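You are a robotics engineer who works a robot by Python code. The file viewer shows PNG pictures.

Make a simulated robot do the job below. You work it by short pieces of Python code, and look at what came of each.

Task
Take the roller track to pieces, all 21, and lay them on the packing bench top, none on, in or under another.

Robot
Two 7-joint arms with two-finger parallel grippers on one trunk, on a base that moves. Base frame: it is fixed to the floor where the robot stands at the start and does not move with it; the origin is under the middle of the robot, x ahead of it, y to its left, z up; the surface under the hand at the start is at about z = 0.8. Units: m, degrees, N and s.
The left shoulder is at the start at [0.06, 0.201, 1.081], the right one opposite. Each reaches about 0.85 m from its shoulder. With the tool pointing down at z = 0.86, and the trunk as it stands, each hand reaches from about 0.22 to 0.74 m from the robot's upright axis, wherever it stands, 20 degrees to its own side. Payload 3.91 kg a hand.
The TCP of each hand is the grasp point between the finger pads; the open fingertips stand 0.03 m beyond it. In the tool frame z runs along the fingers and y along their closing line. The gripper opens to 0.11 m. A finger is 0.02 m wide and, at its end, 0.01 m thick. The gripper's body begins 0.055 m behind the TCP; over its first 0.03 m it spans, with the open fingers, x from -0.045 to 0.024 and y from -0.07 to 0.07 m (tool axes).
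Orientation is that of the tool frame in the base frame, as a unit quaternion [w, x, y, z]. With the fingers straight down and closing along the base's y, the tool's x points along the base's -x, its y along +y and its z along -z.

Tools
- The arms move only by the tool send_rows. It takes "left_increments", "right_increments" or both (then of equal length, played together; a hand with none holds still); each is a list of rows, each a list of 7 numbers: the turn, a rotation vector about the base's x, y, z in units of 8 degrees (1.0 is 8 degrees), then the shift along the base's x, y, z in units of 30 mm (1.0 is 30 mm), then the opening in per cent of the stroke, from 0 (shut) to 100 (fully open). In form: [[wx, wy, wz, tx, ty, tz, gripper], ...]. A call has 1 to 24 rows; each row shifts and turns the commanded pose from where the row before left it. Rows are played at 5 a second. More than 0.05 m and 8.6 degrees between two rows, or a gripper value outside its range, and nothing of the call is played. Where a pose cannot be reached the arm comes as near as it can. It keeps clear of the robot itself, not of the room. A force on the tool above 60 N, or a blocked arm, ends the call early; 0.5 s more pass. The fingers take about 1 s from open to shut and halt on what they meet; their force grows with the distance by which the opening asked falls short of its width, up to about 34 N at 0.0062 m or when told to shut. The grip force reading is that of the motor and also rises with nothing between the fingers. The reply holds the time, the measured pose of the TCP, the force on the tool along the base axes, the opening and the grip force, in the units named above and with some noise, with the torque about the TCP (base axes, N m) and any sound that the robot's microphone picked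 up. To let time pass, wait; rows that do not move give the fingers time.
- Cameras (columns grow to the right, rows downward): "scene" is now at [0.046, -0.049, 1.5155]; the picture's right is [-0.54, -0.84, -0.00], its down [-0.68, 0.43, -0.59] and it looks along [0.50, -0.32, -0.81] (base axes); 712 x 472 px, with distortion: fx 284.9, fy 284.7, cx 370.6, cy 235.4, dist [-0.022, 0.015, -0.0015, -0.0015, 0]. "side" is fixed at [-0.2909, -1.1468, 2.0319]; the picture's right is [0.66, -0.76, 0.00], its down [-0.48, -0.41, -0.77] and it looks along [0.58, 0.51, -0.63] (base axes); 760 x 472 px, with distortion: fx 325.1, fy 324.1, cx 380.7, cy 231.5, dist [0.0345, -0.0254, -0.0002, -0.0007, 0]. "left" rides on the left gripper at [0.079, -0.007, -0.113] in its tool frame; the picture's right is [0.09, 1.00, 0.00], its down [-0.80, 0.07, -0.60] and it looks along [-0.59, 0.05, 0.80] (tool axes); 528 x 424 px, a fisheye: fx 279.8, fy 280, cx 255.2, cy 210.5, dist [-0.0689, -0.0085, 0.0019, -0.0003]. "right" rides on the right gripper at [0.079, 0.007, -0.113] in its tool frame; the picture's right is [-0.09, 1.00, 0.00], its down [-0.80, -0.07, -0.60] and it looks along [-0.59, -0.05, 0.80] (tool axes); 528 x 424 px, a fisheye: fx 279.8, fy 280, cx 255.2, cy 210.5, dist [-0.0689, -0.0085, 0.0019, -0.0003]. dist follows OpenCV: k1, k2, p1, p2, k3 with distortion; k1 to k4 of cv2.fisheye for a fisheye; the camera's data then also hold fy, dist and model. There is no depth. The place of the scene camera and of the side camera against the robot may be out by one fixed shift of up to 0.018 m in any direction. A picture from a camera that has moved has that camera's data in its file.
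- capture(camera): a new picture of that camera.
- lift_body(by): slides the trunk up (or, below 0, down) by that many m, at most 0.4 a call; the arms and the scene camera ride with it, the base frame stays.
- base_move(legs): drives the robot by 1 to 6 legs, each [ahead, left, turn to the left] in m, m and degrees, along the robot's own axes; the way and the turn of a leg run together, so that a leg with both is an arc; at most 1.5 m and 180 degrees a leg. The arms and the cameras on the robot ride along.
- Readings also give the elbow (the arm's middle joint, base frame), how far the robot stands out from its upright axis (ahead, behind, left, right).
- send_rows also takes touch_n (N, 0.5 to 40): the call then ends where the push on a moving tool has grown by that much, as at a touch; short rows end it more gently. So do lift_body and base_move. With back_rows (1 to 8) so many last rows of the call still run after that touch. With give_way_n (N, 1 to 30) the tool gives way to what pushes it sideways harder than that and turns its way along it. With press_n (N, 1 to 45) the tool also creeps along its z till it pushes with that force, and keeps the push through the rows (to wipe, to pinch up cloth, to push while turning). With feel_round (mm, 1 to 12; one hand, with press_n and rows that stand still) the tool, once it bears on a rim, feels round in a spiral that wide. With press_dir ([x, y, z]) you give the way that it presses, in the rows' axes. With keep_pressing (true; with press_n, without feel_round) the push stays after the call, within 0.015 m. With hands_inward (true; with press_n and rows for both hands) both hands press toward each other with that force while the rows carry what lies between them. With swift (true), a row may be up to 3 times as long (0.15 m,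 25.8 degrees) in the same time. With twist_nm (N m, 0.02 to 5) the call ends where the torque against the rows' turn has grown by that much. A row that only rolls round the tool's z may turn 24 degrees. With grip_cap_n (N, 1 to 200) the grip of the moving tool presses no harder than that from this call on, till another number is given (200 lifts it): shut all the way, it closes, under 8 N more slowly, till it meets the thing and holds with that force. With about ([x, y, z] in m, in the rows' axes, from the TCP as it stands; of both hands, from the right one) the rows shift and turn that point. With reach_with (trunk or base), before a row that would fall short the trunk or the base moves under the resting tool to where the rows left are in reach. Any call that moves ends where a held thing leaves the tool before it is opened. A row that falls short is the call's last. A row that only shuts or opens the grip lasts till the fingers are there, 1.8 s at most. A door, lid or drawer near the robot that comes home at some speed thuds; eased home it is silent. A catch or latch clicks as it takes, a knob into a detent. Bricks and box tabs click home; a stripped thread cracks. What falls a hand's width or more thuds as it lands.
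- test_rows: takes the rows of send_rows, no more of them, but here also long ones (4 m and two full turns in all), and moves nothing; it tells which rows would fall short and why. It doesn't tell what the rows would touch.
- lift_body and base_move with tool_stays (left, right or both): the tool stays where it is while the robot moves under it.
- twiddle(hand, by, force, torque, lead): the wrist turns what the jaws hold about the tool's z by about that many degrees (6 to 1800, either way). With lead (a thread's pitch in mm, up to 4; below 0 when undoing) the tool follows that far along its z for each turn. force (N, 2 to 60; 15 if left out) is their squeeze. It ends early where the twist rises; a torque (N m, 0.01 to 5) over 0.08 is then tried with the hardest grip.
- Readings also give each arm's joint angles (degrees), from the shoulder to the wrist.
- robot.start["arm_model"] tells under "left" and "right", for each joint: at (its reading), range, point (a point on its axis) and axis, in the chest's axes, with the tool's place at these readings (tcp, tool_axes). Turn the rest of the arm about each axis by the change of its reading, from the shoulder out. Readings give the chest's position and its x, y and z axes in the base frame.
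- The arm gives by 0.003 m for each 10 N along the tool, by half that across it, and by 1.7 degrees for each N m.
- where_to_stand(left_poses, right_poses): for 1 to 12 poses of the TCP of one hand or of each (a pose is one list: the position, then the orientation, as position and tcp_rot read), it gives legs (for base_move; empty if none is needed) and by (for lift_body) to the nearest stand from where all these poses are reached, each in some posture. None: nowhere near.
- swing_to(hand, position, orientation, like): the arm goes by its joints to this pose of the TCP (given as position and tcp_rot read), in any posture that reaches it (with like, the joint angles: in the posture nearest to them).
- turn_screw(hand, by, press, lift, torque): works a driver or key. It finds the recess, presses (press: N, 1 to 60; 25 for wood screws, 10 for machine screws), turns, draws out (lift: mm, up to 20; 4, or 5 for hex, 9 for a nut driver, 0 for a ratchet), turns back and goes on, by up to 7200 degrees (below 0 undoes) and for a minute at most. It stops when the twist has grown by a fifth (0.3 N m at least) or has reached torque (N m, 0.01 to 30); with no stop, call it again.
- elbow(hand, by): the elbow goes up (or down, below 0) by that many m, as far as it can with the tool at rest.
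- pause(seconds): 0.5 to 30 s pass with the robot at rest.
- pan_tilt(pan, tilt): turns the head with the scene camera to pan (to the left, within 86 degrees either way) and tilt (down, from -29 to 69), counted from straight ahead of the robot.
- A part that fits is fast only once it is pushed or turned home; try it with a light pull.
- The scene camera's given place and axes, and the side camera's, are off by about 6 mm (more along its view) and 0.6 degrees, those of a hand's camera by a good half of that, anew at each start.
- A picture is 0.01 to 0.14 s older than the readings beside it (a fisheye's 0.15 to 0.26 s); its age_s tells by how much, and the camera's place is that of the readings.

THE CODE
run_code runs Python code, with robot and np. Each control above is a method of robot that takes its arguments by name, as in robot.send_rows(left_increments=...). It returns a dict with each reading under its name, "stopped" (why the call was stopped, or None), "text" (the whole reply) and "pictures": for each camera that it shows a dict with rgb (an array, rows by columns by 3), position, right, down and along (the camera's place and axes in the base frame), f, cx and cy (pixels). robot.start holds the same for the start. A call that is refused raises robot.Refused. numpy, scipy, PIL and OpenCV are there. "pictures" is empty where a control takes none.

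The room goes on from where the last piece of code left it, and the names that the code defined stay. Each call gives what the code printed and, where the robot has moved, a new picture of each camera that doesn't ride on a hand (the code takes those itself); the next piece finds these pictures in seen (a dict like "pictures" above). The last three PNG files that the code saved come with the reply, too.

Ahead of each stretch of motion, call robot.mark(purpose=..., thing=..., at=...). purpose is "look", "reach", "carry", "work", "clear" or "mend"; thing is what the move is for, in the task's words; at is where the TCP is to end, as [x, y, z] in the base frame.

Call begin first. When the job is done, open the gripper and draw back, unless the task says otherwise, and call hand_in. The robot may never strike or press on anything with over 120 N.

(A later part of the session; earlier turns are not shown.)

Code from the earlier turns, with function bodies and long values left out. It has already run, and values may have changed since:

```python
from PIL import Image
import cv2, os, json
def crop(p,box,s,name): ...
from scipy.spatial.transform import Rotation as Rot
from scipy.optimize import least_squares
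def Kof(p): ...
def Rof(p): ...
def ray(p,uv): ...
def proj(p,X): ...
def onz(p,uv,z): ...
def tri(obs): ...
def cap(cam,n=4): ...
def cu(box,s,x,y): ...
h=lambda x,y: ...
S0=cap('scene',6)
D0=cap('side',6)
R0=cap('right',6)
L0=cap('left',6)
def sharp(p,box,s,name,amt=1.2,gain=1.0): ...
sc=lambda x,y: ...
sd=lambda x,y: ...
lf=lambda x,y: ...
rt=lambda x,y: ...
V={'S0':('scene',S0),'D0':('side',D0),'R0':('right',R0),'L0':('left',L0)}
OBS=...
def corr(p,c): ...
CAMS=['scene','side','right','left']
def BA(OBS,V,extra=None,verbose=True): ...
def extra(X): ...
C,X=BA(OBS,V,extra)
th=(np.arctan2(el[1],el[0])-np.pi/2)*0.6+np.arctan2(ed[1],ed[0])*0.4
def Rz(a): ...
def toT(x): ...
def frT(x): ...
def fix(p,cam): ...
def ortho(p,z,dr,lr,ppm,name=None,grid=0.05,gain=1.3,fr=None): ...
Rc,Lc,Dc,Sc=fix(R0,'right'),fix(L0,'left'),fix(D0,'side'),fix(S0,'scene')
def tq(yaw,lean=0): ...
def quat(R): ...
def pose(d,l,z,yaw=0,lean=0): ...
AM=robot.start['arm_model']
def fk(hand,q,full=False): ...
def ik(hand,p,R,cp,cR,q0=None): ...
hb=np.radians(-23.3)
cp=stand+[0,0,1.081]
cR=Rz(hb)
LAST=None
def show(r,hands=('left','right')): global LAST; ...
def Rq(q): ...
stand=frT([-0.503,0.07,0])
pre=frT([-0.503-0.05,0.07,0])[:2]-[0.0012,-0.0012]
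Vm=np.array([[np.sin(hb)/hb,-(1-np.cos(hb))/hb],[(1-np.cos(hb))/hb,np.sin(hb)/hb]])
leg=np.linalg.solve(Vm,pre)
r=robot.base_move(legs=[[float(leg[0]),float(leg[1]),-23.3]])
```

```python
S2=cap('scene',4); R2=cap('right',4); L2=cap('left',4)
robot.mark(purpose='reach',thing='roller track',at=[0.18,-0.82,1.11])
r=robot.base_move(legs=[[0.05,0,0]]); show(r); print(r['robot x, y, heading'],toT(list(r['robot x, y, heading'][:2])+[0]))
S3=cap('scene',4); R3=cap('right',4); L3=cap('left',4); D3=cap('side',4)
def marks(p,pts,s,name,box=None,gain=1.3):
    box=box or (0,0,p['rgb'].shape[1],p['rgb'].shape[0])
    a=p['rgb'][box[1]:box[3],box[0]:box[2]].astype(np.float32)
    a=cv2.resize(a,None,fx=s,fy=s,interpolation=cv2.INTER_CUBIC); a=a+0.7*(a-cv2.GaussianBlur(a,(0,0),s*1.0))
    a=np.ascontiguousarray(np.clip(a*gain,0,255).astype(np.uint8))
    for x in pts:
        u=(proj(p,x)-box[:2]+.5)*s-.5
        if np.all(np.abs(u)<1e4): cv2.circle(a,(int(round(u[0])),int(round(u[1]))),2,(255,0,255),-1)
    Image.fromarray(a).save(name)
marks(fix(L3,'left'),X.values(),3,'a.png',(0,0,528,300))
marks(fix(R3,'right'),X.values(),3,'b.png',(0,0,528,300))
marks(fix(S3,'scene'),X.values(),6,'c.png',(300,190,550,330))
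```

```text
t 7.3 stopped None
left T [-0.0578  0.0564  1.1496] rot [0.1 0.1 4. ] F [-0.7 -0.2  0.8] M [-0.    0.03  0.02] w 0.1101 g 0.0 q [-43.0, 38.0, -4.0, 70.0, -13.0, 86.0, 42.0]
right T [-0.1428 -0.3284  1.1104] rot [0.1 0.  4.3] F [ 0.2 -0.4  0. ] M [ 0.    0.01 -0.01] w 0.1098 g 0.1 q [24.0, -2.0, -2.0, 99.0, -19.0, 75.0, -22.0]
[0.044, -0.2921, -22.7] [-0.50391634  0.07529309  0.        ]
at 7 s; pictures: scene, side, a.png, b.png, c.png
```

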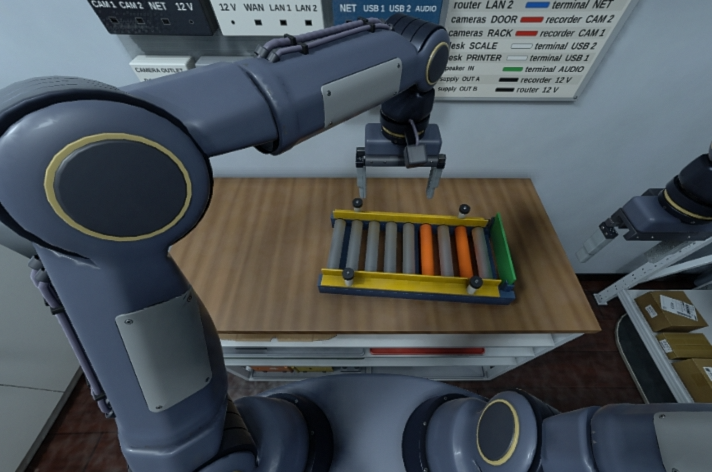

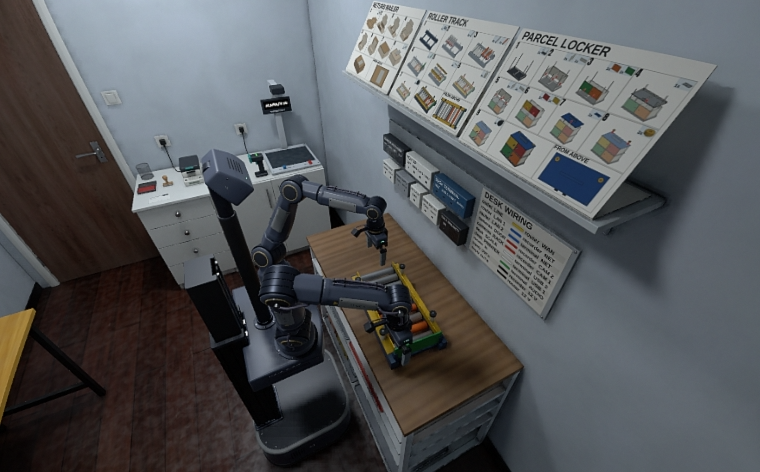

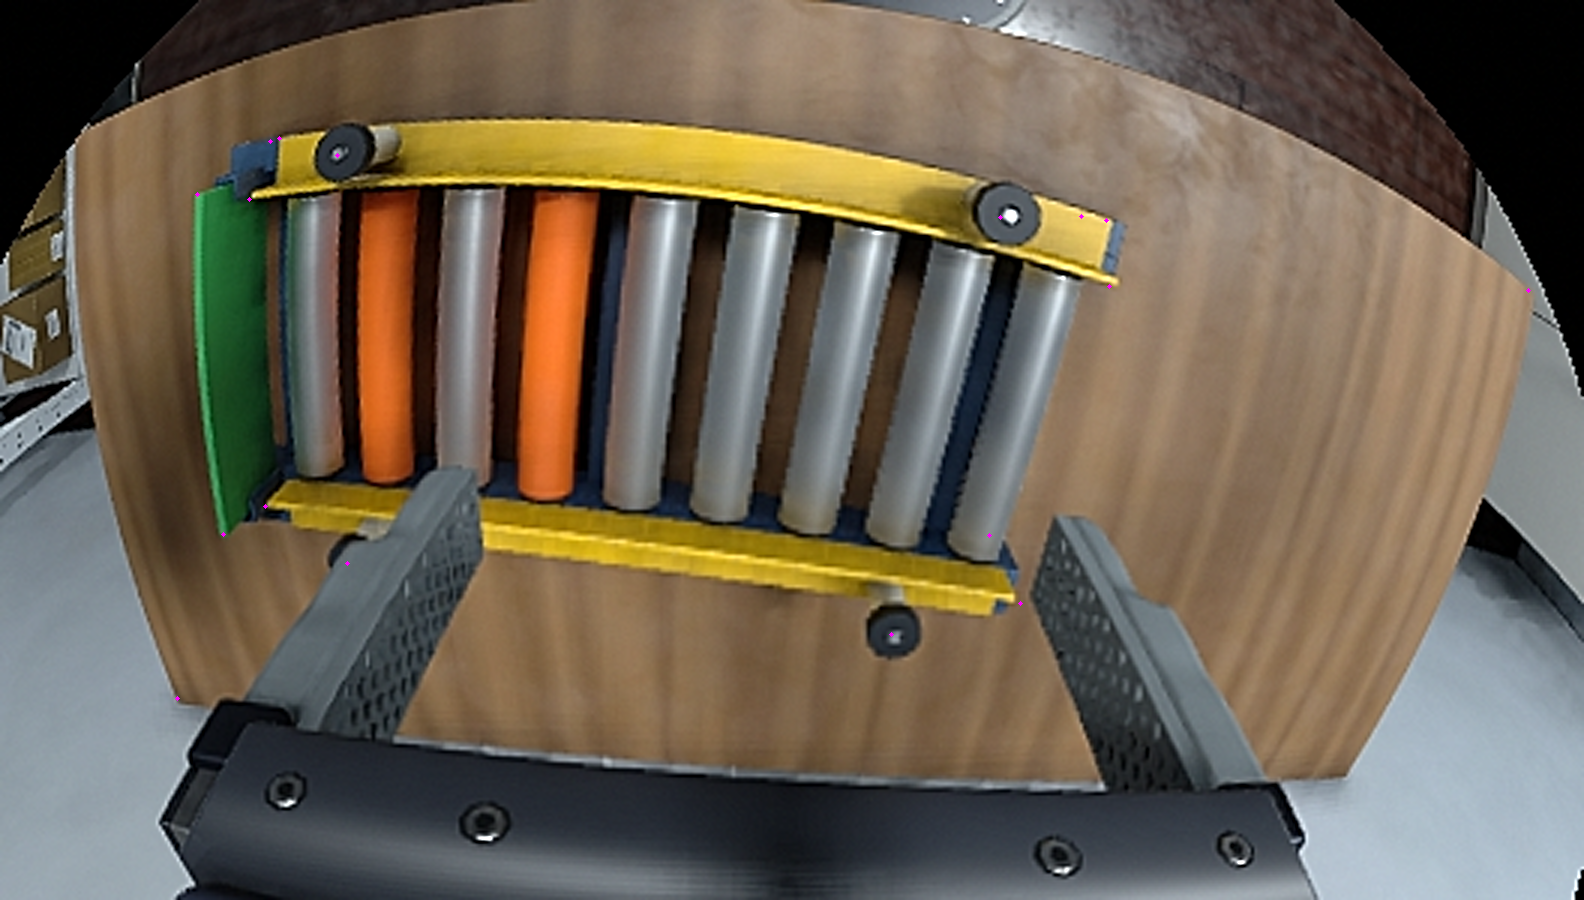

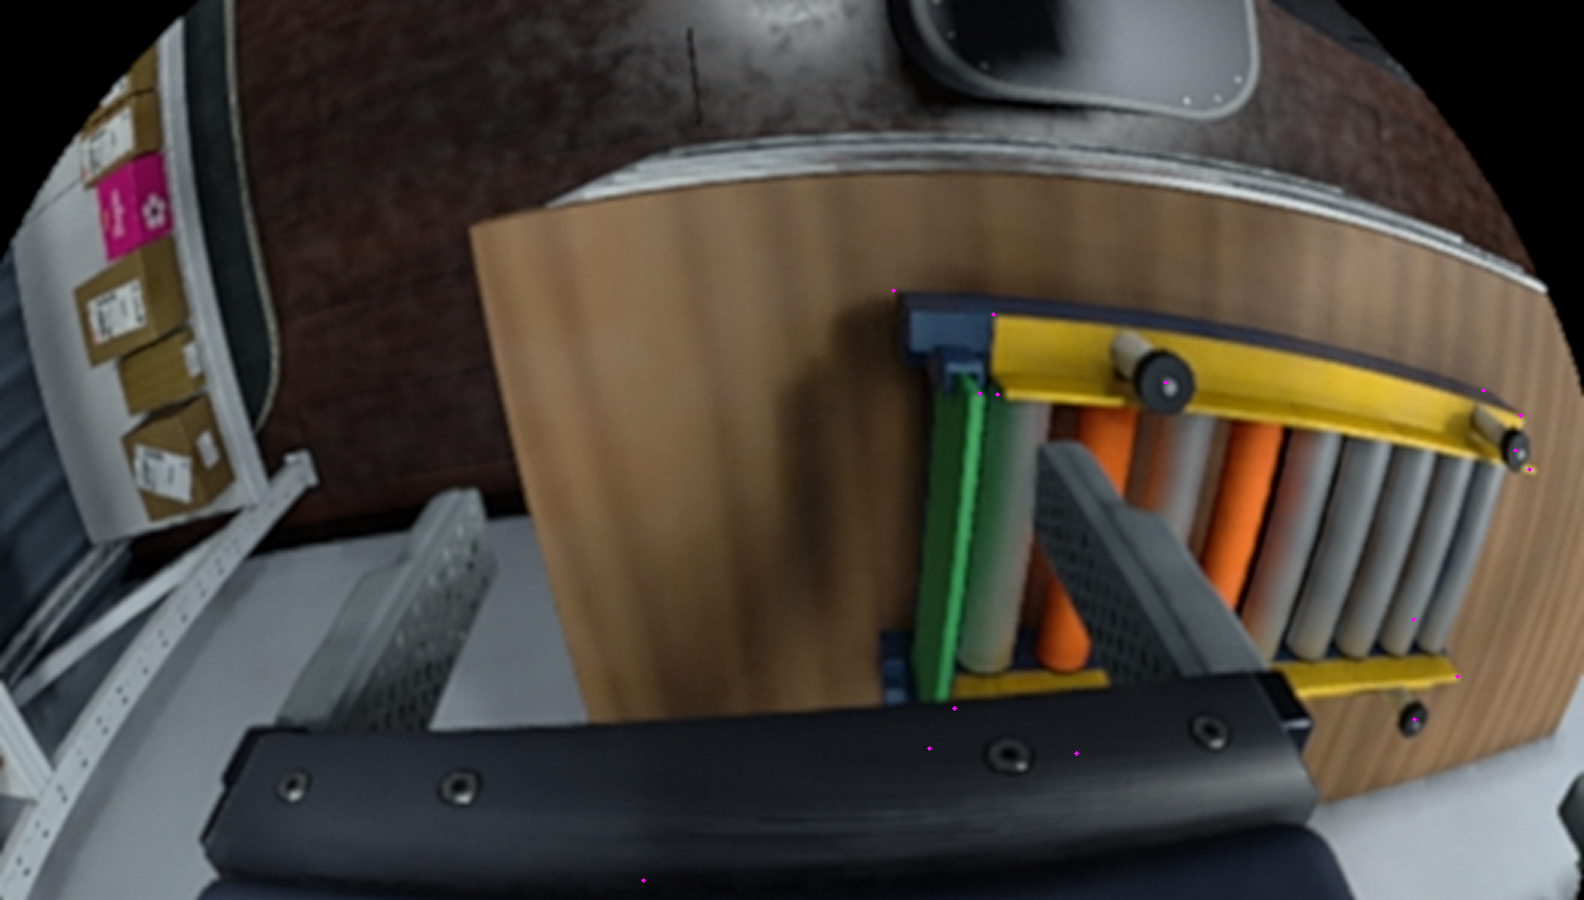

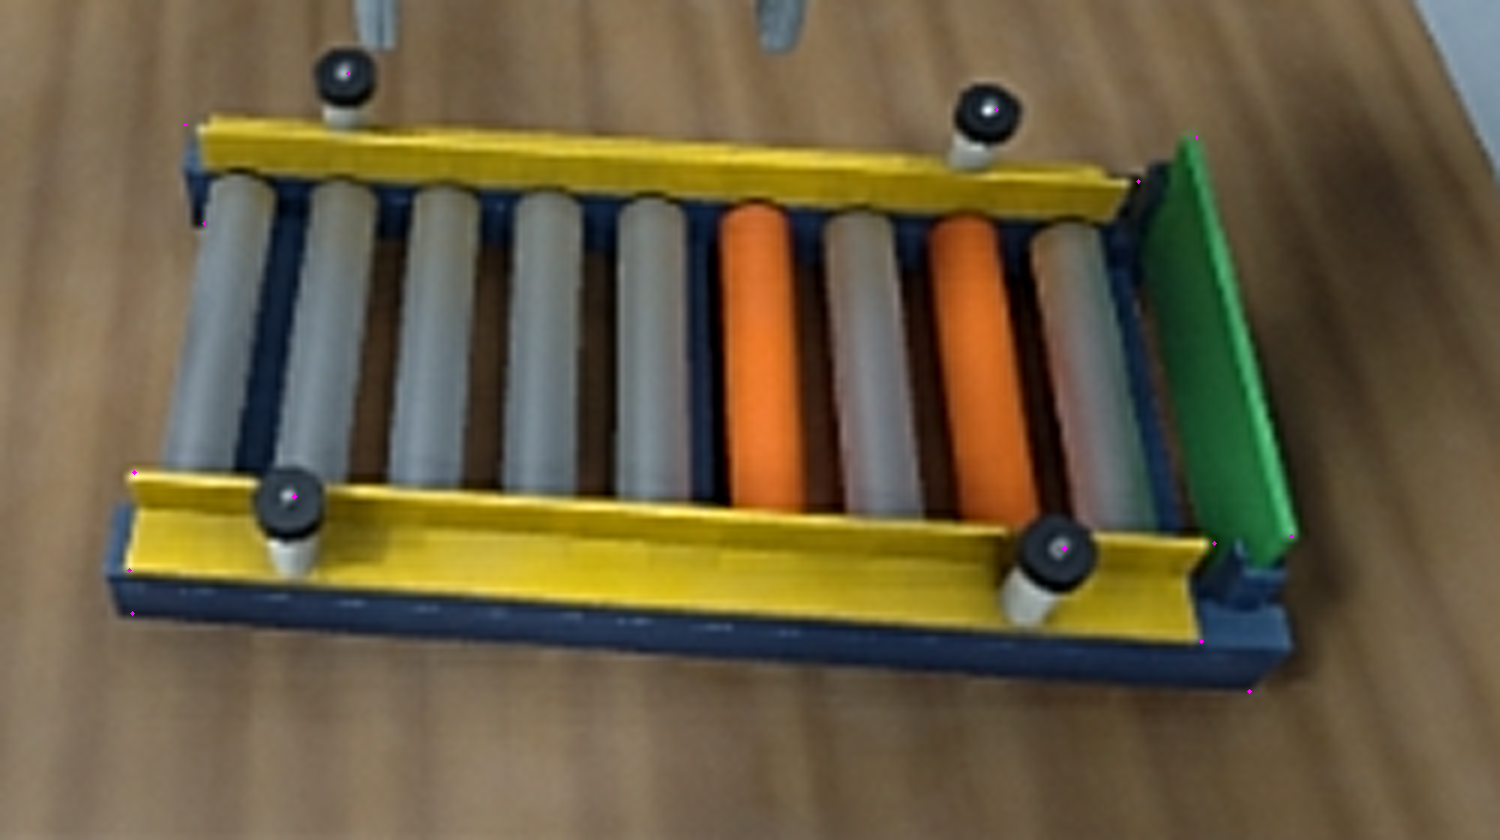

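```python
V.update({'L3':('left',L3),'R3':('right',R3),'S3':('scene',S3)})
a3=lambda x,y: cu((0,0),3,x,y); s3=lambda x,y: cu((300,190),6,x,y)
def add(k,**o): OBS.setdefault(k,{}).update(o)
add('kNL',L3=a3(1010,215),R3=a3(1520,453),S3=s3(289,494))
add('kNR',L3=a3(337,153),R3=a3(1169,386),S3=s3(1059,546))
add('kFL',L3=a3(895,636),R3=a3(1414,720),S3=s3(344,71))
add('kFR',S3=s3(989,108))
add('rNLtop',L3=a3(1118,283),S3=s3(130,474))
add('rNLout',L3=a3(1112,221),S3=s3(124,572))
add('rNRtop',L3=a3(250,198),R3=a3(1004,399),S3=s3(1208,541))
add('rNRout',L3=a3(279,137),R3=a3(995,317),S3=s3(1198,641))
OBS['rFLtop'].pop('L0'); add('rFLtop',L3=a3(1015,601),S3=s3(198,126),R3=a3(1457,680))
add('rFRtop',L3=a3(265,508),S3=s3(1129,180))
add('gN',L3=a3(197,195),S3=s3(1294,536))
add('gF',L3=a3(222,536),S3=s3(1189,136))
add('bNL',L3=a3(1532,292)); add('bFR',L3=a3(177,702)); add('bNR',L3=a3(80,130),R3=a3(470,227),S3=(600,331))
add('fNRbot',R3=a3(897,293),S3=s3(1250,688))
def extra(X):
    e=[(X[k][2]-X['kNL'][2])/.0005 for k in ('kNR','kFL','kFR')]
    e+=[(X[k][2]-X['bNL'][2])/.002 for k in ('bFR','fNLbot','fNRbot','fFLbot','bNR')]
    e+=[(X[k][2]-X['rNLtop'][2])/.001 for k in ('rNRtop','rFLtop','rFRtop')]
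    return e
C,X=BA(OBS,V,extra)
for k in X: print(k,toT(X[k]).round(4))
```

```text
scene [ 3.4 -5.6 19.9] [-0.65  0.03  0.39]
side [ 4.6  0.1 -0.9] [-0.03 -0.29 -0.06]
right [ 3.1  1.3 -2.2] [ 0.38 -0.07 -0.02]
left [ 2.  -1.8  1.5] [-0.13  0.14  0.29]
kNL [ 0.4252 -0.4011  0.9073] {'S0': [-0.3, 0.1], 'D0': [0.4, -0.2], 'R0': [0.5, 0.1], 'L0': [-0.6, -0.6], 'L3': [-0.3, 0.2], 'R3': [-0.7, 0.1], 'S3': [-0.2, 0.5]}
kNR [ 0.29   -0.6681  0.9075] {'S0': [0.1, 0.1], 'D0': [-0.0, -0.2], 'R0': [0.0, 0.2], 'L3': [0.4, 0.1], 'R3': [-0.2, -0.1], 'S3': [0.2, 0.3]}
kFL [ 0.6257 -0.5019  0.9071] {'S0': [0.1, 0.3], 'D0': [-0.2, 0.3], 'L0': [-0.7, 0.2], 'L3': [0.2, 0.1], 'R3': [0.4, 0.7], 'S3': [0.1, 0.2]}
kFR [ 0.4909 -0.7695  0.9073] {'D0': [-0.3, 0.3], 'R0': [0.2, 0.2], 'S3': [0.3, 0.0]}
rNLtop [ 0.4741 -0.3474  0.8816] {'S0': [0.1, -0.2], 'D0': [-0.1, -0.5], 'R0': [0.1, -0.2], 'L0': [-0.2, -0.9], 'L3': [-0.1, 0.6], 'S3': [-0.2, -0.1]}
rNLout [ 0.4468 -0.3334  0.8548] {'S0': [-0.2, -0.1], 'D0': [0.0, 0.2], 'R0': [-0.1, 0.4], 'L0': [0.1, -0.4], 'L3': [-0.0, -0.2], 'S3': [0.0, -0.3]}
rNRtop [ 0.2769 -0.7402  0.8819] {'S0': [-0.1, -0.5], 'R0': [0.2, 0.2], 'L3': [0.0, 0.1], 'R3': [-0.1, -0.5], 'S3': [0.1, 0.0]}
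rNRout [ 0.2486 -0.7256  0.8557] {'S0': [-0.1, 0.3], 'D0': [-0.2, -0.1], 'R0': [-0.1, 0.2], 'L3': [0.0, 0.2], 'R3': [0.0, -0.2], 'S3': [0.1, -0.0]}
rFLtop [ 0.6425 -0.4319  0.8815] {'S0': [0.8, -0.2], 'D0': [0.1, -0.1], 'L3': [0.1, 0.2], 'S3': [-0.3, 0.0], 'R3': [-0.1, -0.5]}
rFRtop [ 0.4442 -0.8256  0.8817] {'S0': [-0.6, 0.0], 'R0': [-0.1, 0.0], 'L3': [0.2, -0.1], 'S3': [0.7, -0.0]}
gN [ 0.2593 -0.7531  0.9089] {'S0': [-0.1, -0.2], 'D0': [0.1, 0.4], 'R0': [-0.2, -0.1], 'L3': [-0.1, -0.2], 'S3': [-0.6, -0.1]}
gF [ 0.4411 -0.846   0.9072] {'S0': [-0.3, -0.3], 'D0': [0.0, -0.3], 'R0': [-0.0, -0.3], 'L3': [0.2, 0.0], 'S3': [0.7, 0.0]}
fNLbot [ 0.4548 -0.3296  0.7997] {'S0': [0.3, 0.2], 'L0': [0.2, 0.2]}
fNRbot [ 0.2328 -0.762   0.8056] {'S0': [-0.4, 0.0], 'D0': [0.2, -0.0], 'R0': [-0.2, 0.1], 'R3': [-0.3, -0.2], 'S3': [-0.4, 0.3]}
fFLbot [ 0.6498 -0.4278  0.7989] {'S0': [0.0, -0.1], 'L0': [0.0, -0.0]}
bNL [0.5348 0.1286 0.7989] {'S0': [0.1, -0.3], 'R0': [0.4, 0.9], 'L0': [0.3, -0.3], 'L3': [-0.3, -0.1]}
bFR [ 0.5865 -1.146   0.7992] {'S0': [-0.3, -0.1], 'R0': [-0.5, 0.0], 'D0': [0.1, 0.0], 'L3': [0.2, -0.2]}
bNR [ 0.0884 -0.9381  0.7956] {'L3': [-0.4, 1.1], 'R3': [0.5, -0.5], 'S3': [0.4, -0.1]}
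kNL [-0.1148  0.1512  0.9073]
kNR [-0.1141 -0.148   0.9075]
kFL [0.1096 0.1524 0.9071]
kFR [ 0.111  -0.1472  0.9073]
rNLtop [-0.0956  0.2213  0.8816]
rNLout [-0.1262  0.2213  0.8548]
rNRtop [-0.093  -0.2182  0.8819]
rNRout [-0.1248 -0.2181  0.8557]
rFLtop [0.0928 0.2225 0.8815]
rFRtop [ 0.0949 -0.2183  0.8817]
gN [-0.1028 -0.2377  0.9089]
gF [ 0.1013 -0.238   0.9072]
fNLbot [-0.1209  0.2284  0.7997]
fNRbot [-0.1224 -0.2577  0.8056]
fFLbot [0.0975 0.2294 0.7989]
bNL [-0.2576  0.6729  0.7989]
bFR [ 0.3671 -0.4392  0.7992]
bNR [-0.171  -0.4801  0.7956]
at 7 s; pictures: none, as the robot has not moved
```

```python
from scipy.spatial.transform import Slerp
ks=np.array([X[k] for k in ('kNL','kNR','kFL','kFR')]); O=ks.mean(0); O[2]=0
el=(ks[0]-ks[1]+ks[2]-ks[3]); ed=(ks[2]-ks[0]+ks[3]-ks[1])
th=(np.arctan2(el[1],el[0])-np.pi/2)*0.6+np.arctan2(ed[1],ed[0])*0.4; print(O,np.degrees(th))
ZT=0.80
GR={'left':100.,'right':100.}
def cur(hand): return np.array(LAST[hand+'_position'],float),Rq(LAST[hand+'_tcp_rot'])
def curve(pts,rad):
    # polyline with rounded corners; gives dense points and the waypoint parameter
    pts=[np.array(p,float) for p in pts]; out=[pts[0]]; par=[0.]
    rad=[rad]*len(pts) if np.isscalar(rad) else [0]+list(rad)+[0]
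    for i in range(1,len(pts)):
        if i<len(pts)-1:
            a,b,c=pts[i-1],pts[i],pts[i+1]; la=np.linalg.norm(b-a)+1e-9; lc=np.linalg.norm(c-b)+1e-9
            ra=min(rad[i],la*(0.5 if i>1 else 0.95)); rc=min(rad[i],lc*(0.5 if i<len(pts)-2 else 0.95))
            p0=b+(a-b)*ra/la; p1=b+(c-b)*rc/lc
            s,ps=out[-1],par[-1]
            for t in np.linspace(0,1,40)[1:]: out.append(s+(p0-s)*t); par.append(ps+(i-ra/la-ps)*t)
            for t in np.linspace(0,1,40)[1:]: out.append((1-t)**2*p0+2*t*(1-t)*b+t*t*p1); par.append((1-t)**2*(i-ra/la)+2*t*(1-t)*i+t*t*(i+rc/lc))
        else:
            s,ps=out[-1],par[-1]
            for t in np.linspace(0,1,40)[1:]: out.append(s+(pts[i]-s)*t); par.append(ps+(i-ps)*t)
    return np.array(out),np.array(par)
def plan(hand,wps,v=0.042,v0=0.012,v1=0.008,acc=0.012,rad=0.04,start=None,wmax=7.8):
    # wps: (track xyz, R or None, opening in m or None); speeds in m per row
    p0,R0_=start or cur(hand); Ps=[p0]; Rs=[R0_]; Gs=[GR[hand]]
    for w in wps:
        Ps.append(frT(w[0])); Rs.append(Rs[-1] if len(w)<2 or w[1] is None else w[1]); Gs.append(Gs[-1] if len(w)<3 or w[2] is None else w[2]/0.11*100)
    pts,par=curve(Ps,rad); par=np.clip(par,0,len(Ps)-1); sl=Slerp(np.arange(len(Rs)),Rot.from_matrix(np.array(Rs))); rs=sl(par)
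    ds=np.maximum(np.linalg.norm(np.diff(pts,axis=0),axis=1),np.degrees((rs[1:]*rs[:-1].inv()).magnitude())*v/wmax)+1e-9
    s=np.r_[0,np.cumsum(ds)]; sm=(s[1:]+s[:-1])/2
    vv=np.minimum(v,np.minimum(np.sqrt(v0**2+2*acc*sm),np.sqrt(v1**2+2*acc*(s[-1]-sm))))
    t=np.r_[0,np.cumsum(ds/vv)]; n=max(1,int(np.ceil(t[-1]))); tt=np.linspace(0,t[-1],n+1)
    pp=np.array([np.interp(tt,t,pts[:,k]) for k in range(3)]).T; pr=np.interp(tt,t,par); rr=sl(np.clip(pr,0,len(Ps)-1)); gg=np.interp(pr,np.arange(len(Gs)),Gs)
    rows=np.c_[np.degrees((rr[1:]*rr[:-1].inv()).as_rotvec())/8,np.diff(pp,axis=0)/0.03,np.clip(gg[1:],0,100)]
    return rows.tolist()
def send(hand,rows,quiet=False,**kw):
    global LAST
    for i in range(0,len(rows),24):
        r=robot.send_rows(**{hand+'_increments':rows[i:i+24]},**kw); LAST=r; GR[hand]=rows[i:i+24][-1][6]
        if r['stopped']: break
    if not quiet or r['stopped']: show(r,(hand,))
    return r
def go(hand,wps,kw={},quiet=False,**k): return send(hand,plan(hand,wps,**k),quiet=quiet,**kw)
def grip(hand,w,n=1,quiet=False,**kw): return send(hand,[[0,0,0,0,0,0,w/0.11*100]]*n,quiet=quiet,**kw)
def mark(p,t,x): robot.mark(purpose=p,thing=t,at=[round(float(v),4) for v in frT(x)])
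K={k:toT(X['k'+k]) for k in ('NL','NR','FL','FR')}; print(K)
mark('reach','near left thumb nut',[K['NL'][0],K['NL'][1],0.917])
rows=plan('left',[([K['NL'][0],K['NL'][1],1.02],tq(0),0.05),([K['NL'][0],K['NL'][1],0.96],)])
print(len(rows)); r=send('left',rows)
L4=cap('left',4)
marks(fix(L4,'left'),X.values(),3,'a.png',(0,0,528,300))
u=proj(fix(L4,'left'),X['kNL']).astype(int); print(u)
marks(fix(L4,'left'),X.values(),8,'b.png',(u[0]-70,u[1]-60,u[0]+70,u[1]+60),gain=1.8)
```

```text
[ 0.45792334 -0.58514922  0.        ] -26.776113975861705
{'NL': array([-0.11210976,  0.14952785,  0.90730998]), 'NR': array([-0.11261115, -0.14968532,  0.90745152]), 'FL': array([0.11224963, 0.14987168, 0.9070772 ]), 'FR': array([ 0.11247128, -0.1497142 ,  0.90729996])}
8
t 10.1 stopped None
left T [-0.1124  0.1504  0.9611] rot [-0.1  0.2  0.1] F [-0.   0.2 -1. ] M [-0.03  0.04  0.03] w 0.0504 g 0.0 q [-33.0, 34.0, -7.0, 110.0, -19.0, 47.0, 37.0]
  | left joints allow a turn about the tool's z of: [240.0, -200.0]
[251 162]
at 10 s; pictures: scene, side, a.png, b.png
```

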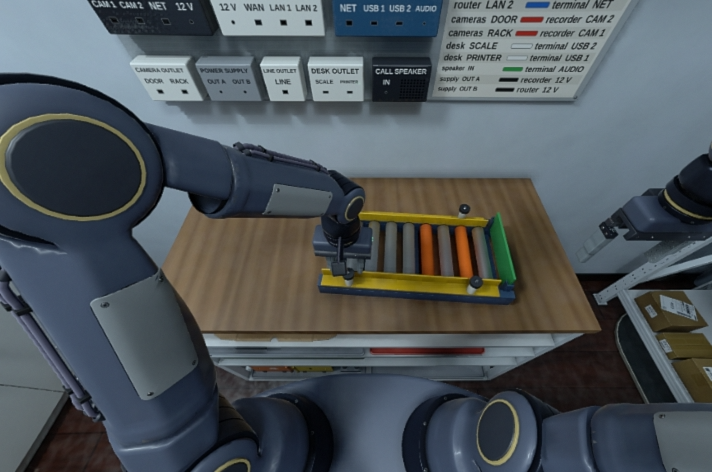

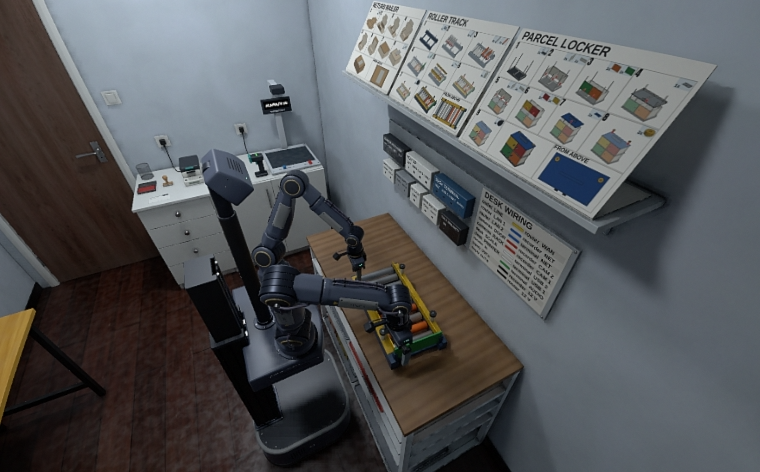

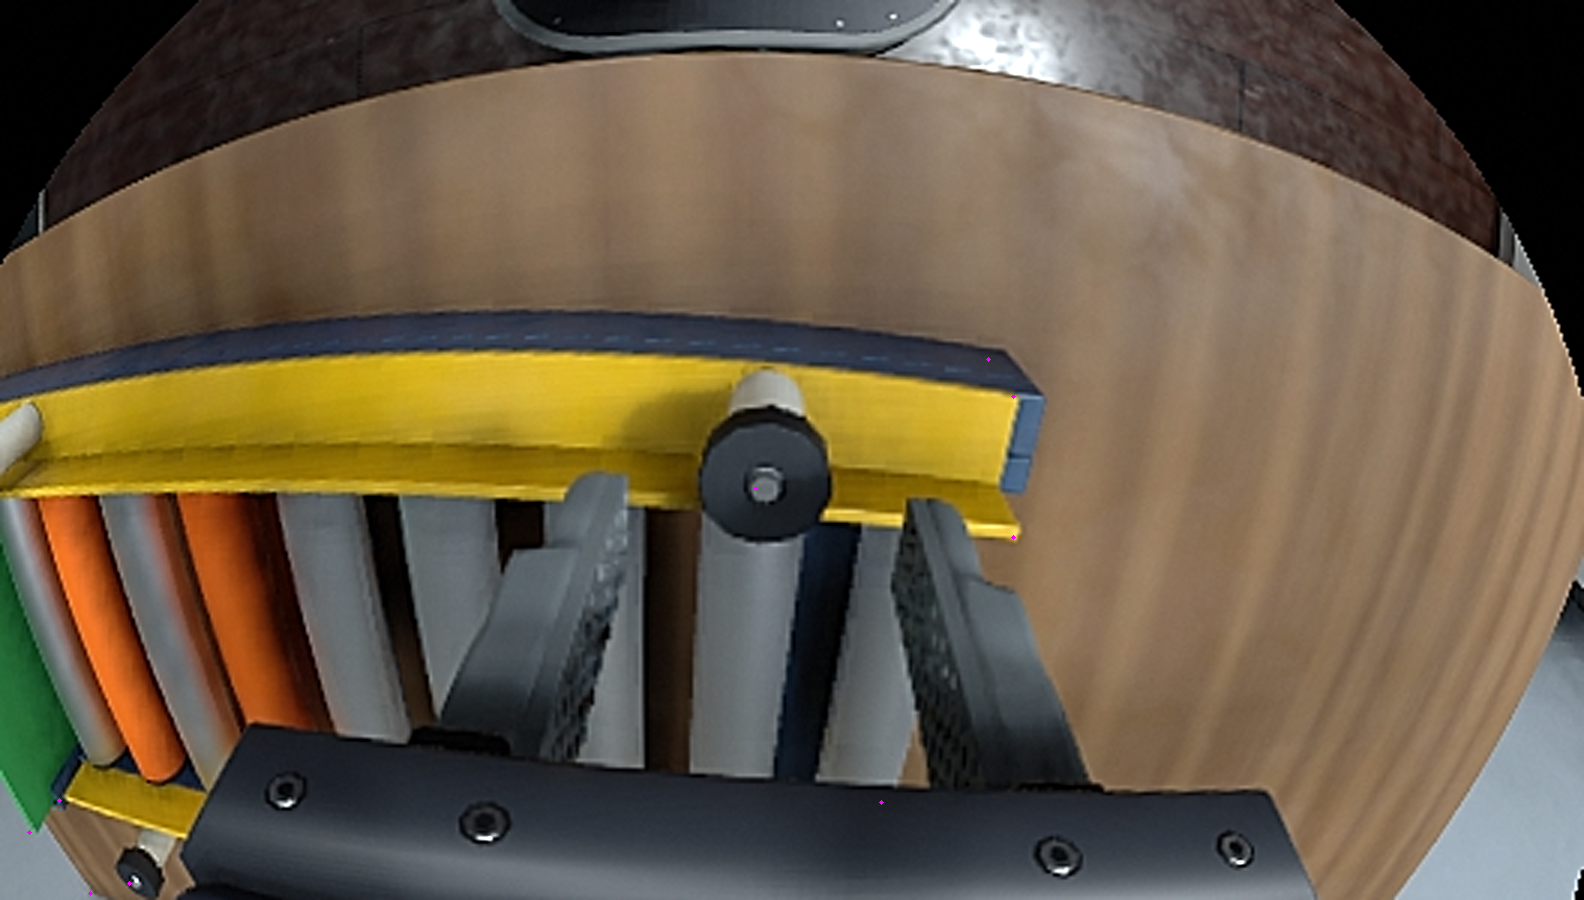

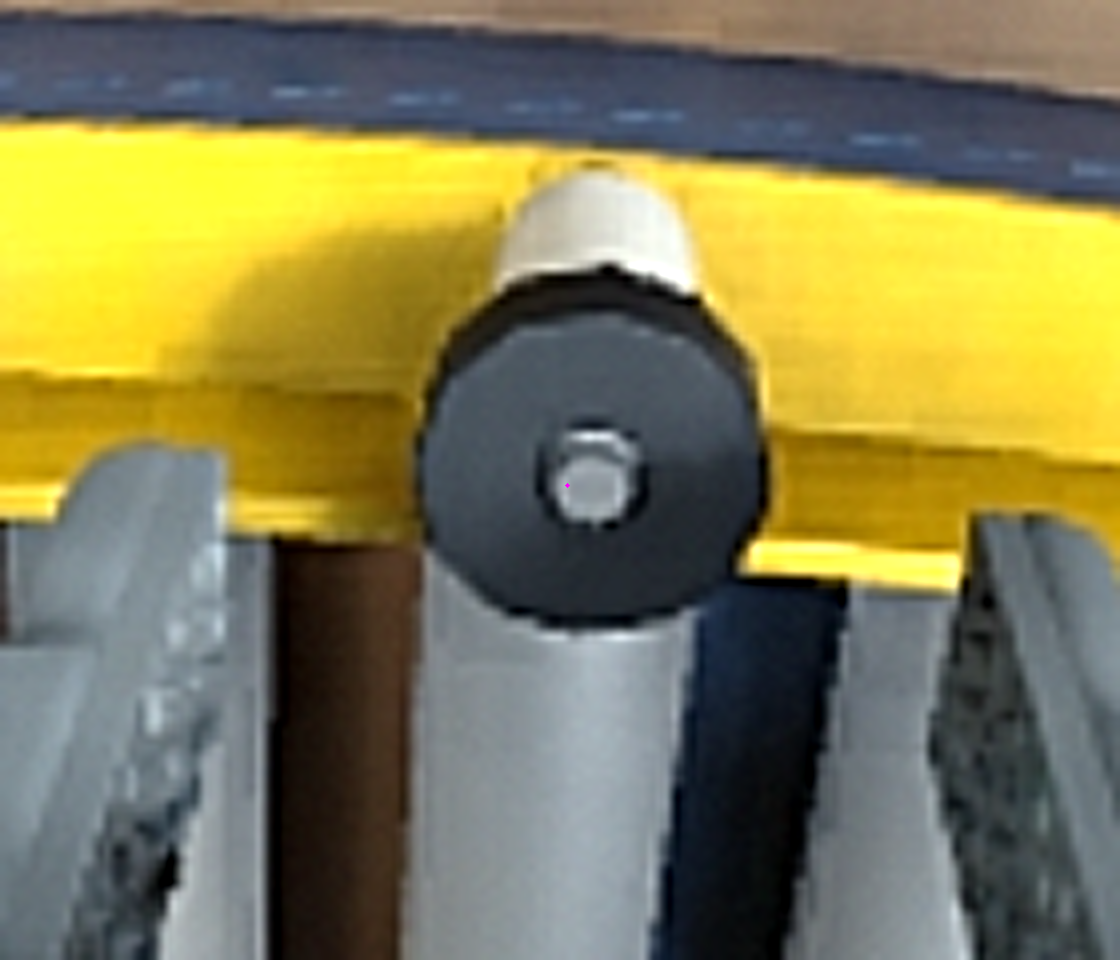

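```python
V['L4']=('left',L4); b8=lambda x,y: cu((181,102),8,x,y)
add('kNL',L4=b8(591,488)); add('rNLtop',L4=a3(1019,536)); add('rNLout',L4=a3(1017,397)); add('kFR',L4=a3(134,881)); add('gF',L4=a3(37,831)); add('bNL',L4=a3(1543,290))
OBS['fNLbot']={'S0':OBS['fNLbot']['S0'],'L0':OBS['fNLbot']['L0'],'L4':a3(1004,350)}
C,X=BA(OBS,V,extra,verbose=False)
for c in CAMS: print(c,(C[c][:3]*1000).round(1),np.degrees(C[c][3:]).round(2))
for k in X: print(k,toT(X[k]).round(4))
p,R=cur('left'); Lq=fix(L4,'left')
for uv in [b8(226,452),b8(968,514),b8(222,712),b8(930,752)]:
    print(((onz(Lq,uv,p[2]-0.03)-p)@R).round(4))
def circ(c,r,z,n=36): return [frT([c[0]+r*np.cos(a),c[1]+r*np.sin(a),z]) for a in np.linspace(0,2*np.pi,n,endpoint=False)]
for z in (0.902,0.9,0.898): print(z,[toT(onz(Lq,b8(*uv),z)).round(4)[:2] for uv in [(418,470),(770,480),(600,310),(585,634)]])
for z in (0.892,0.889,0.886,0.883): print(z,toT(onz(Lq,b8(605,266),z)).round(4))
print(toT(onz(Lq,b8(600,166),0.855)).round(4))
u=proj(fix(D3,'side'),X['kFL']).astype(int); marks(fix(D3,'side'),[X['kFL'],X['kFR']],14,'a.png',(u[0]-25,u[1]-10,u[0]+50,u[1]+70),gain=2)
marks(Lq,[],10,'b.png',(20,240,90,320),gain=1.8)
```

```text
scene [ 3.6 -7.7 19.8] [-0.58  0.14  0.38]
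side [ 6.2 -0.  -3.1] [-0.06 -0.31 -0.1 ]
right [ 3.3  2.8 -0.7] [ 0.36 -0.1  -0.03]
left [ 0.5 -0.8  1.6] [ 0.02 -0.08  0.15]
kNL [-0.1098  0.1509  0.906 ]
kNR [-0.1105 -0.1492  0.9063]
kFL [0.1154 0.1511 0.9058]
kFR [ 0.1147 -0.1486  0.9058]
rNLtop [-0.0908  0.2211  0.8809]
rNLout [-0.1213  0.2211  0.8541]
rNRtop [-0.0898 -0.2195  0.881 ]
rNRout [-0.1215 -0.2192  0.8545]
rFLtop [0.0988 0.2217 0.8806]
rFRtop [ 0.0981 -0.2202  0.8809]
gN [-0.0997 -0.239   0.9079]
gF [ 0.1062 -0.2408  0.904 ]
fNLbot [-0.121   0.2304  0.8052]
fNRbot [-0.1192 -0.2589  0.8041]
fFLbot [0.1036 0.228  0.7968]
bNL [-0.2513  0.675   0.7966]
bFR [ 0.3711 -0.443   0.7968]
bNR [-0.1687 -0.482   0.7931]
[ 0.0104 -0.026   0.0301]
[0.0103 0.026  0.03  ]
[-0.0111 -0.0262  0.03  ]
[-0.0098  0.0267  0.0299]
0.902 [array([-0.1081,  0.1365]), array([-0.1099,  0.1659]), array([-0.1239,  0.1503]), array([-0.0934,  0.1519])]
0.9 [array([-0.1071,  0.1365]), array([-0.1089,  0.1662]), array([-0.1231,  0.1504]), array([-0.0923,  0.152 ])]
0.898 [array([-0.1061,  0.1364]), array([-0.1079,  0.1665]), array([-0.1223,  0.1505]), array([-0.0911,  0.1521])]
0.892 [-0.124   0.1508  0.892 ]
0.889 [-0.1228  0.1509  0.889 ]
0.886 [-0.1217  0.151   0.886 ]
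0.883 [-0.1206  0.1511  0.883 ]
[-0.1209  0.1507  0.855 ]
at 10 s; pictures: a.png, b.png
```

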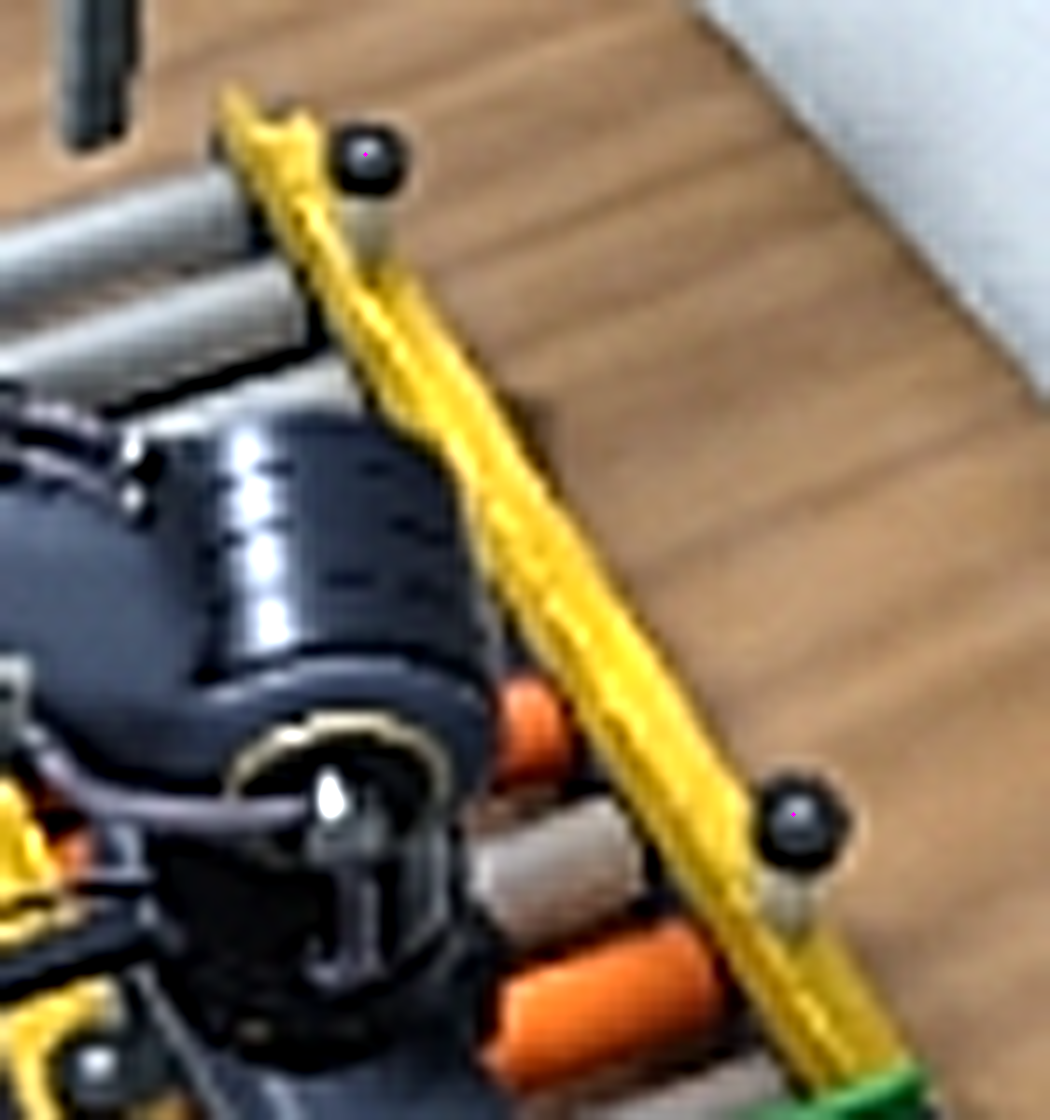

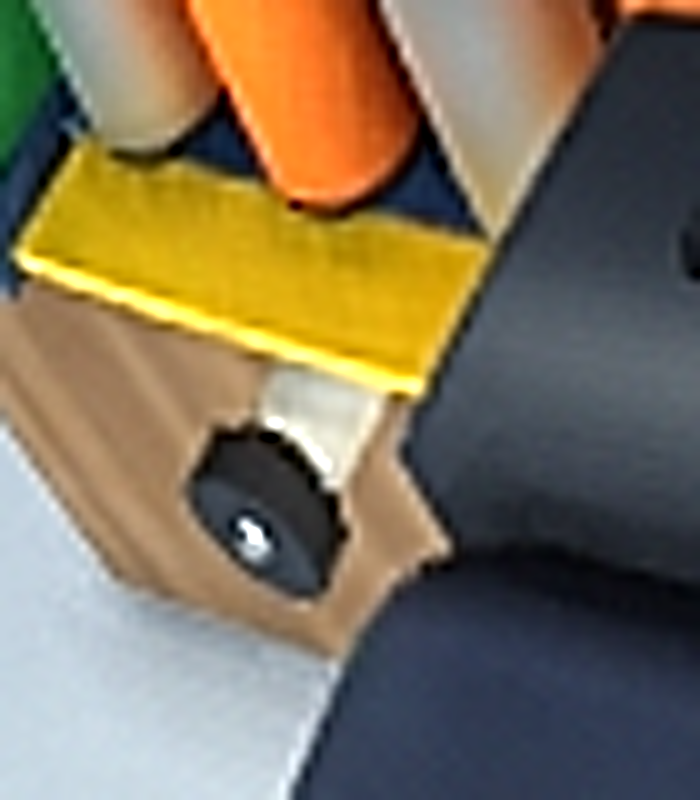

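```python
K={k:toT(X['k'+k]) for k in ('NL','NR','FL','FR')}
c=K['NL']
r=go('left',[([c[0]+0.0003,c[1],0.9205],tq(0),0.044)])
mark('work','near left thumb nut',[c[0],c[1],0.93])
r=robot.twiddle(hand='left',by=-1080,force=15,torque=0.6,lead=-1.0); show(r,('left',))
L5=cap('left',3); marks(fix(L5,'left'),[X['kNL']],3,'a.png',(0,0,528,330))
```

```text
t 11.1 stopped None
left T [-0.1102  0.1509  0.9197] rot [ 0.2  0.3 -0. ] F [-0.6  0.8 -0.1] M [ 0.01  0.03 -0.01] w 0.0435 g 0.0 q [-32.0, 40.0, -8.0, 111.0, -20.0, 40.0, 38.0]
  | left joints allow a turn about the tool's z of: [240.0, -200.0]
t 73.7 stopped None
left T [-0.1093  0.1493  0.9258] rot [ 4.000e-01 -1.000e-01 -1.796e+02] F [-0.7 -0.   0.1] M [ 0.   -0.03 -0.02] w 0.0453 g 0.1 q [-69.0, 59.0, -61.0, 111.0, 42.0, 48.0, 166.0]
  | fingers rolled: -900.0
  | strokes: 6
at 74 s; pictures: scene, side, a.png
```

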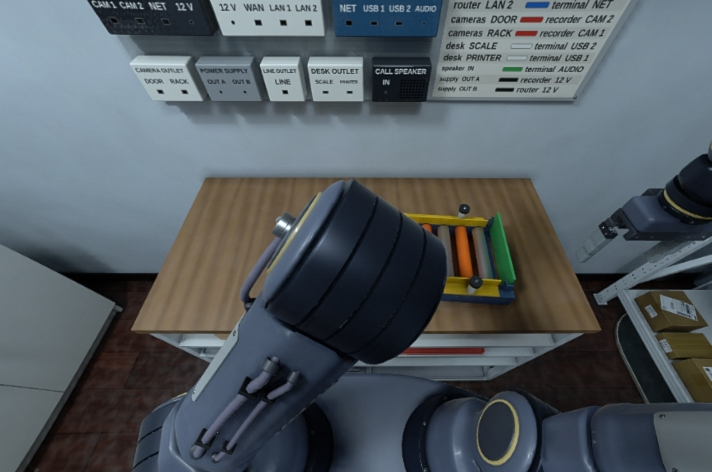

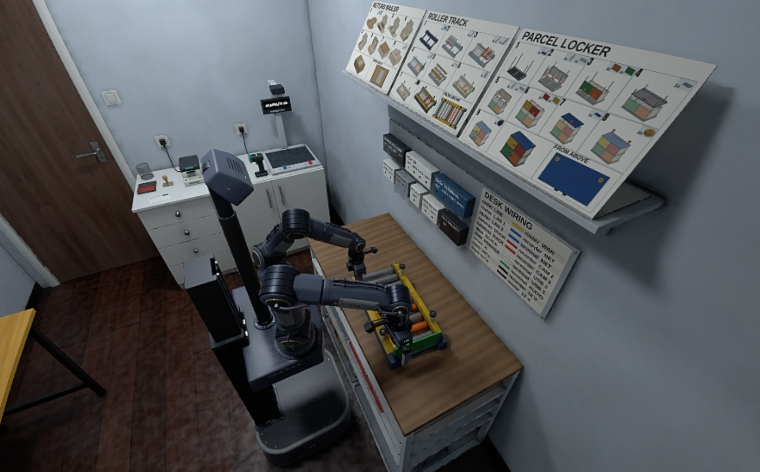

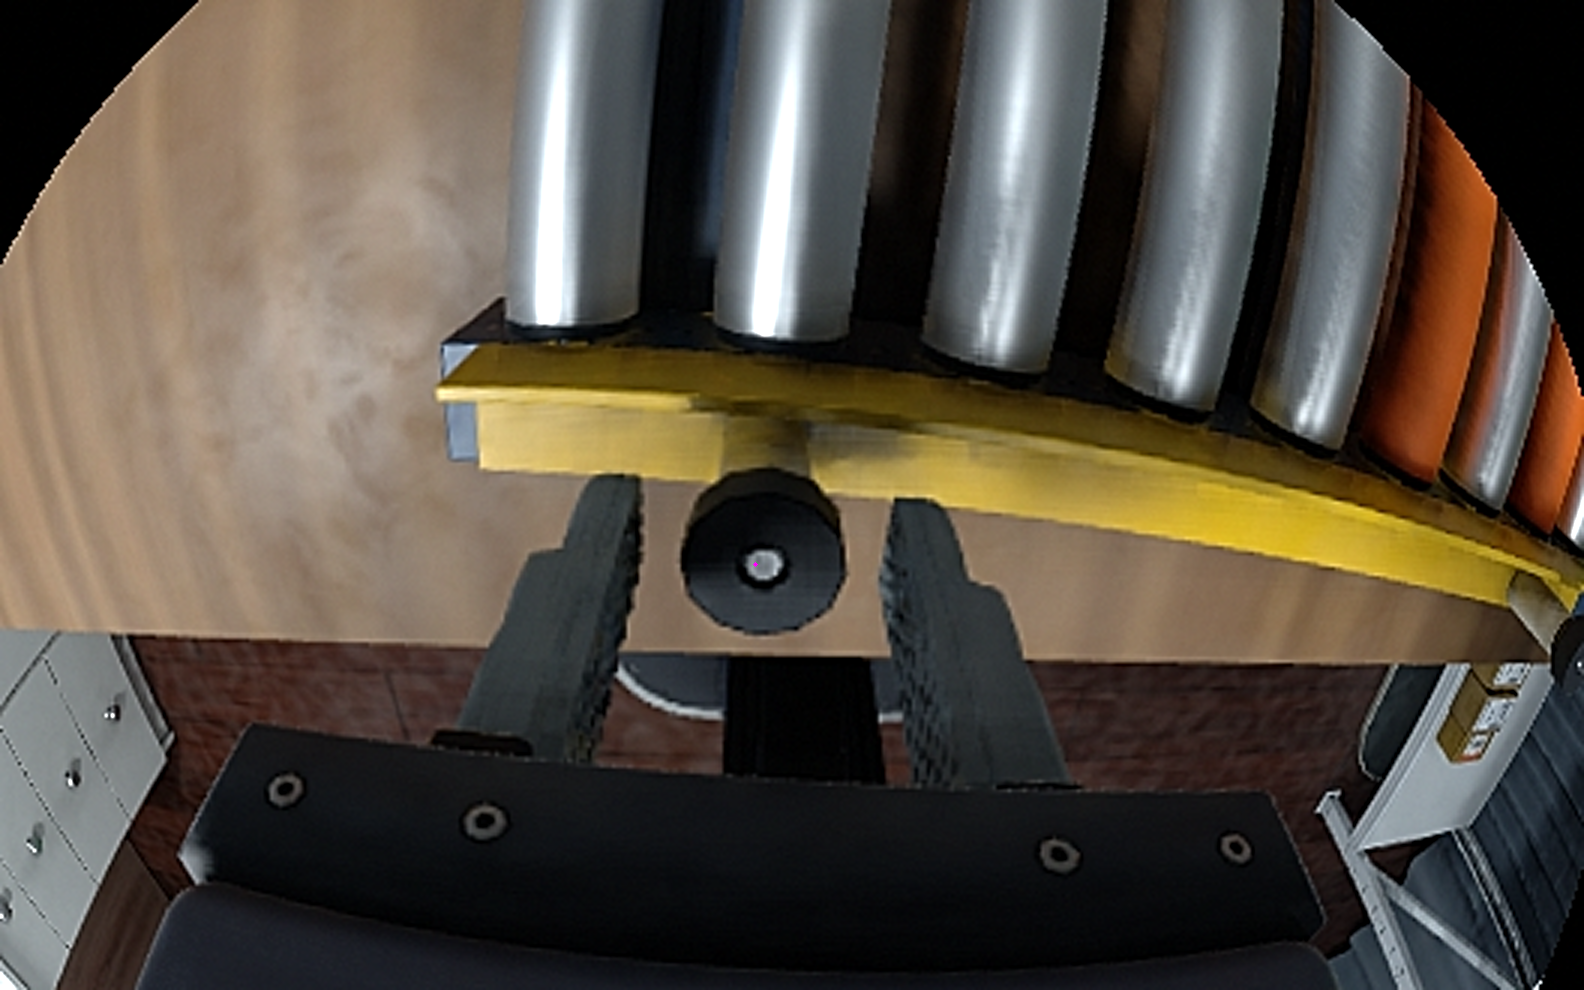

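```python
L5=cap('left',6); Lq=fix(L5,'left')
marks(Lq,[],12,'a.png',(205,135,305,225),gain=2.2)
print(r['text'])
D5=cap('side',6)
```

```text
clock: 73.7
left_position: [0.4276, -0.4026, 0.9258]
left_tcp_rot: [0.001, 0.974, -0.228, 0.002]
left_force: [-0.6, 0.3, 0.1]
left_mean force: [0.25, -0.22, -0.35]
left_torque: [-0.01, -0.03, -0.02]
left_width: 0.0453
left_finger_force: 0.1
left_joint angles: [-68.8, 59.1, -60.6, 110.7, 41.9, 48.1, 165.7]
left_elbow: [0.1973, -0.347, 1.3411]
right_position: [0.1828, -0.8159, 1.1101]
right_tcp_rot: [0.0, 0.198, 0.98, 0.001]
right_force: [-0.1, -0.2, -0.7]
right_mean force: [0.01, 0.21, -0.2]
right_torque: [-0.05, 0.01, 0.01]
right_width: 0.1098
right_finger_force: 0.2
right_joint angles: [23.5, -1.6, -2.2, 98.9, -18.7, 74.7, -22.0]
right_elbow: [-0.0293, -0.6008, 1.3996]
trunk travel left (down, up): [-0.525, 0.065]
robot x, y, heading: [0.044, -0.2921, -22.7]
stands out: [0.499, 0.287, 0.293, 0.498]
chest position: [0.0449, -0.295, 1.0804]
chest axes: [[0.9215, -0.3884, -0.0012], [0.3884, 0.9215, 0.0012], [0.0007, -0.0016, 1.0]]
head pan, tilt: [-0.1, 54.9]
fingers rolled: -900.0
strokes: 6
at 74 s; pictures: a.png
```

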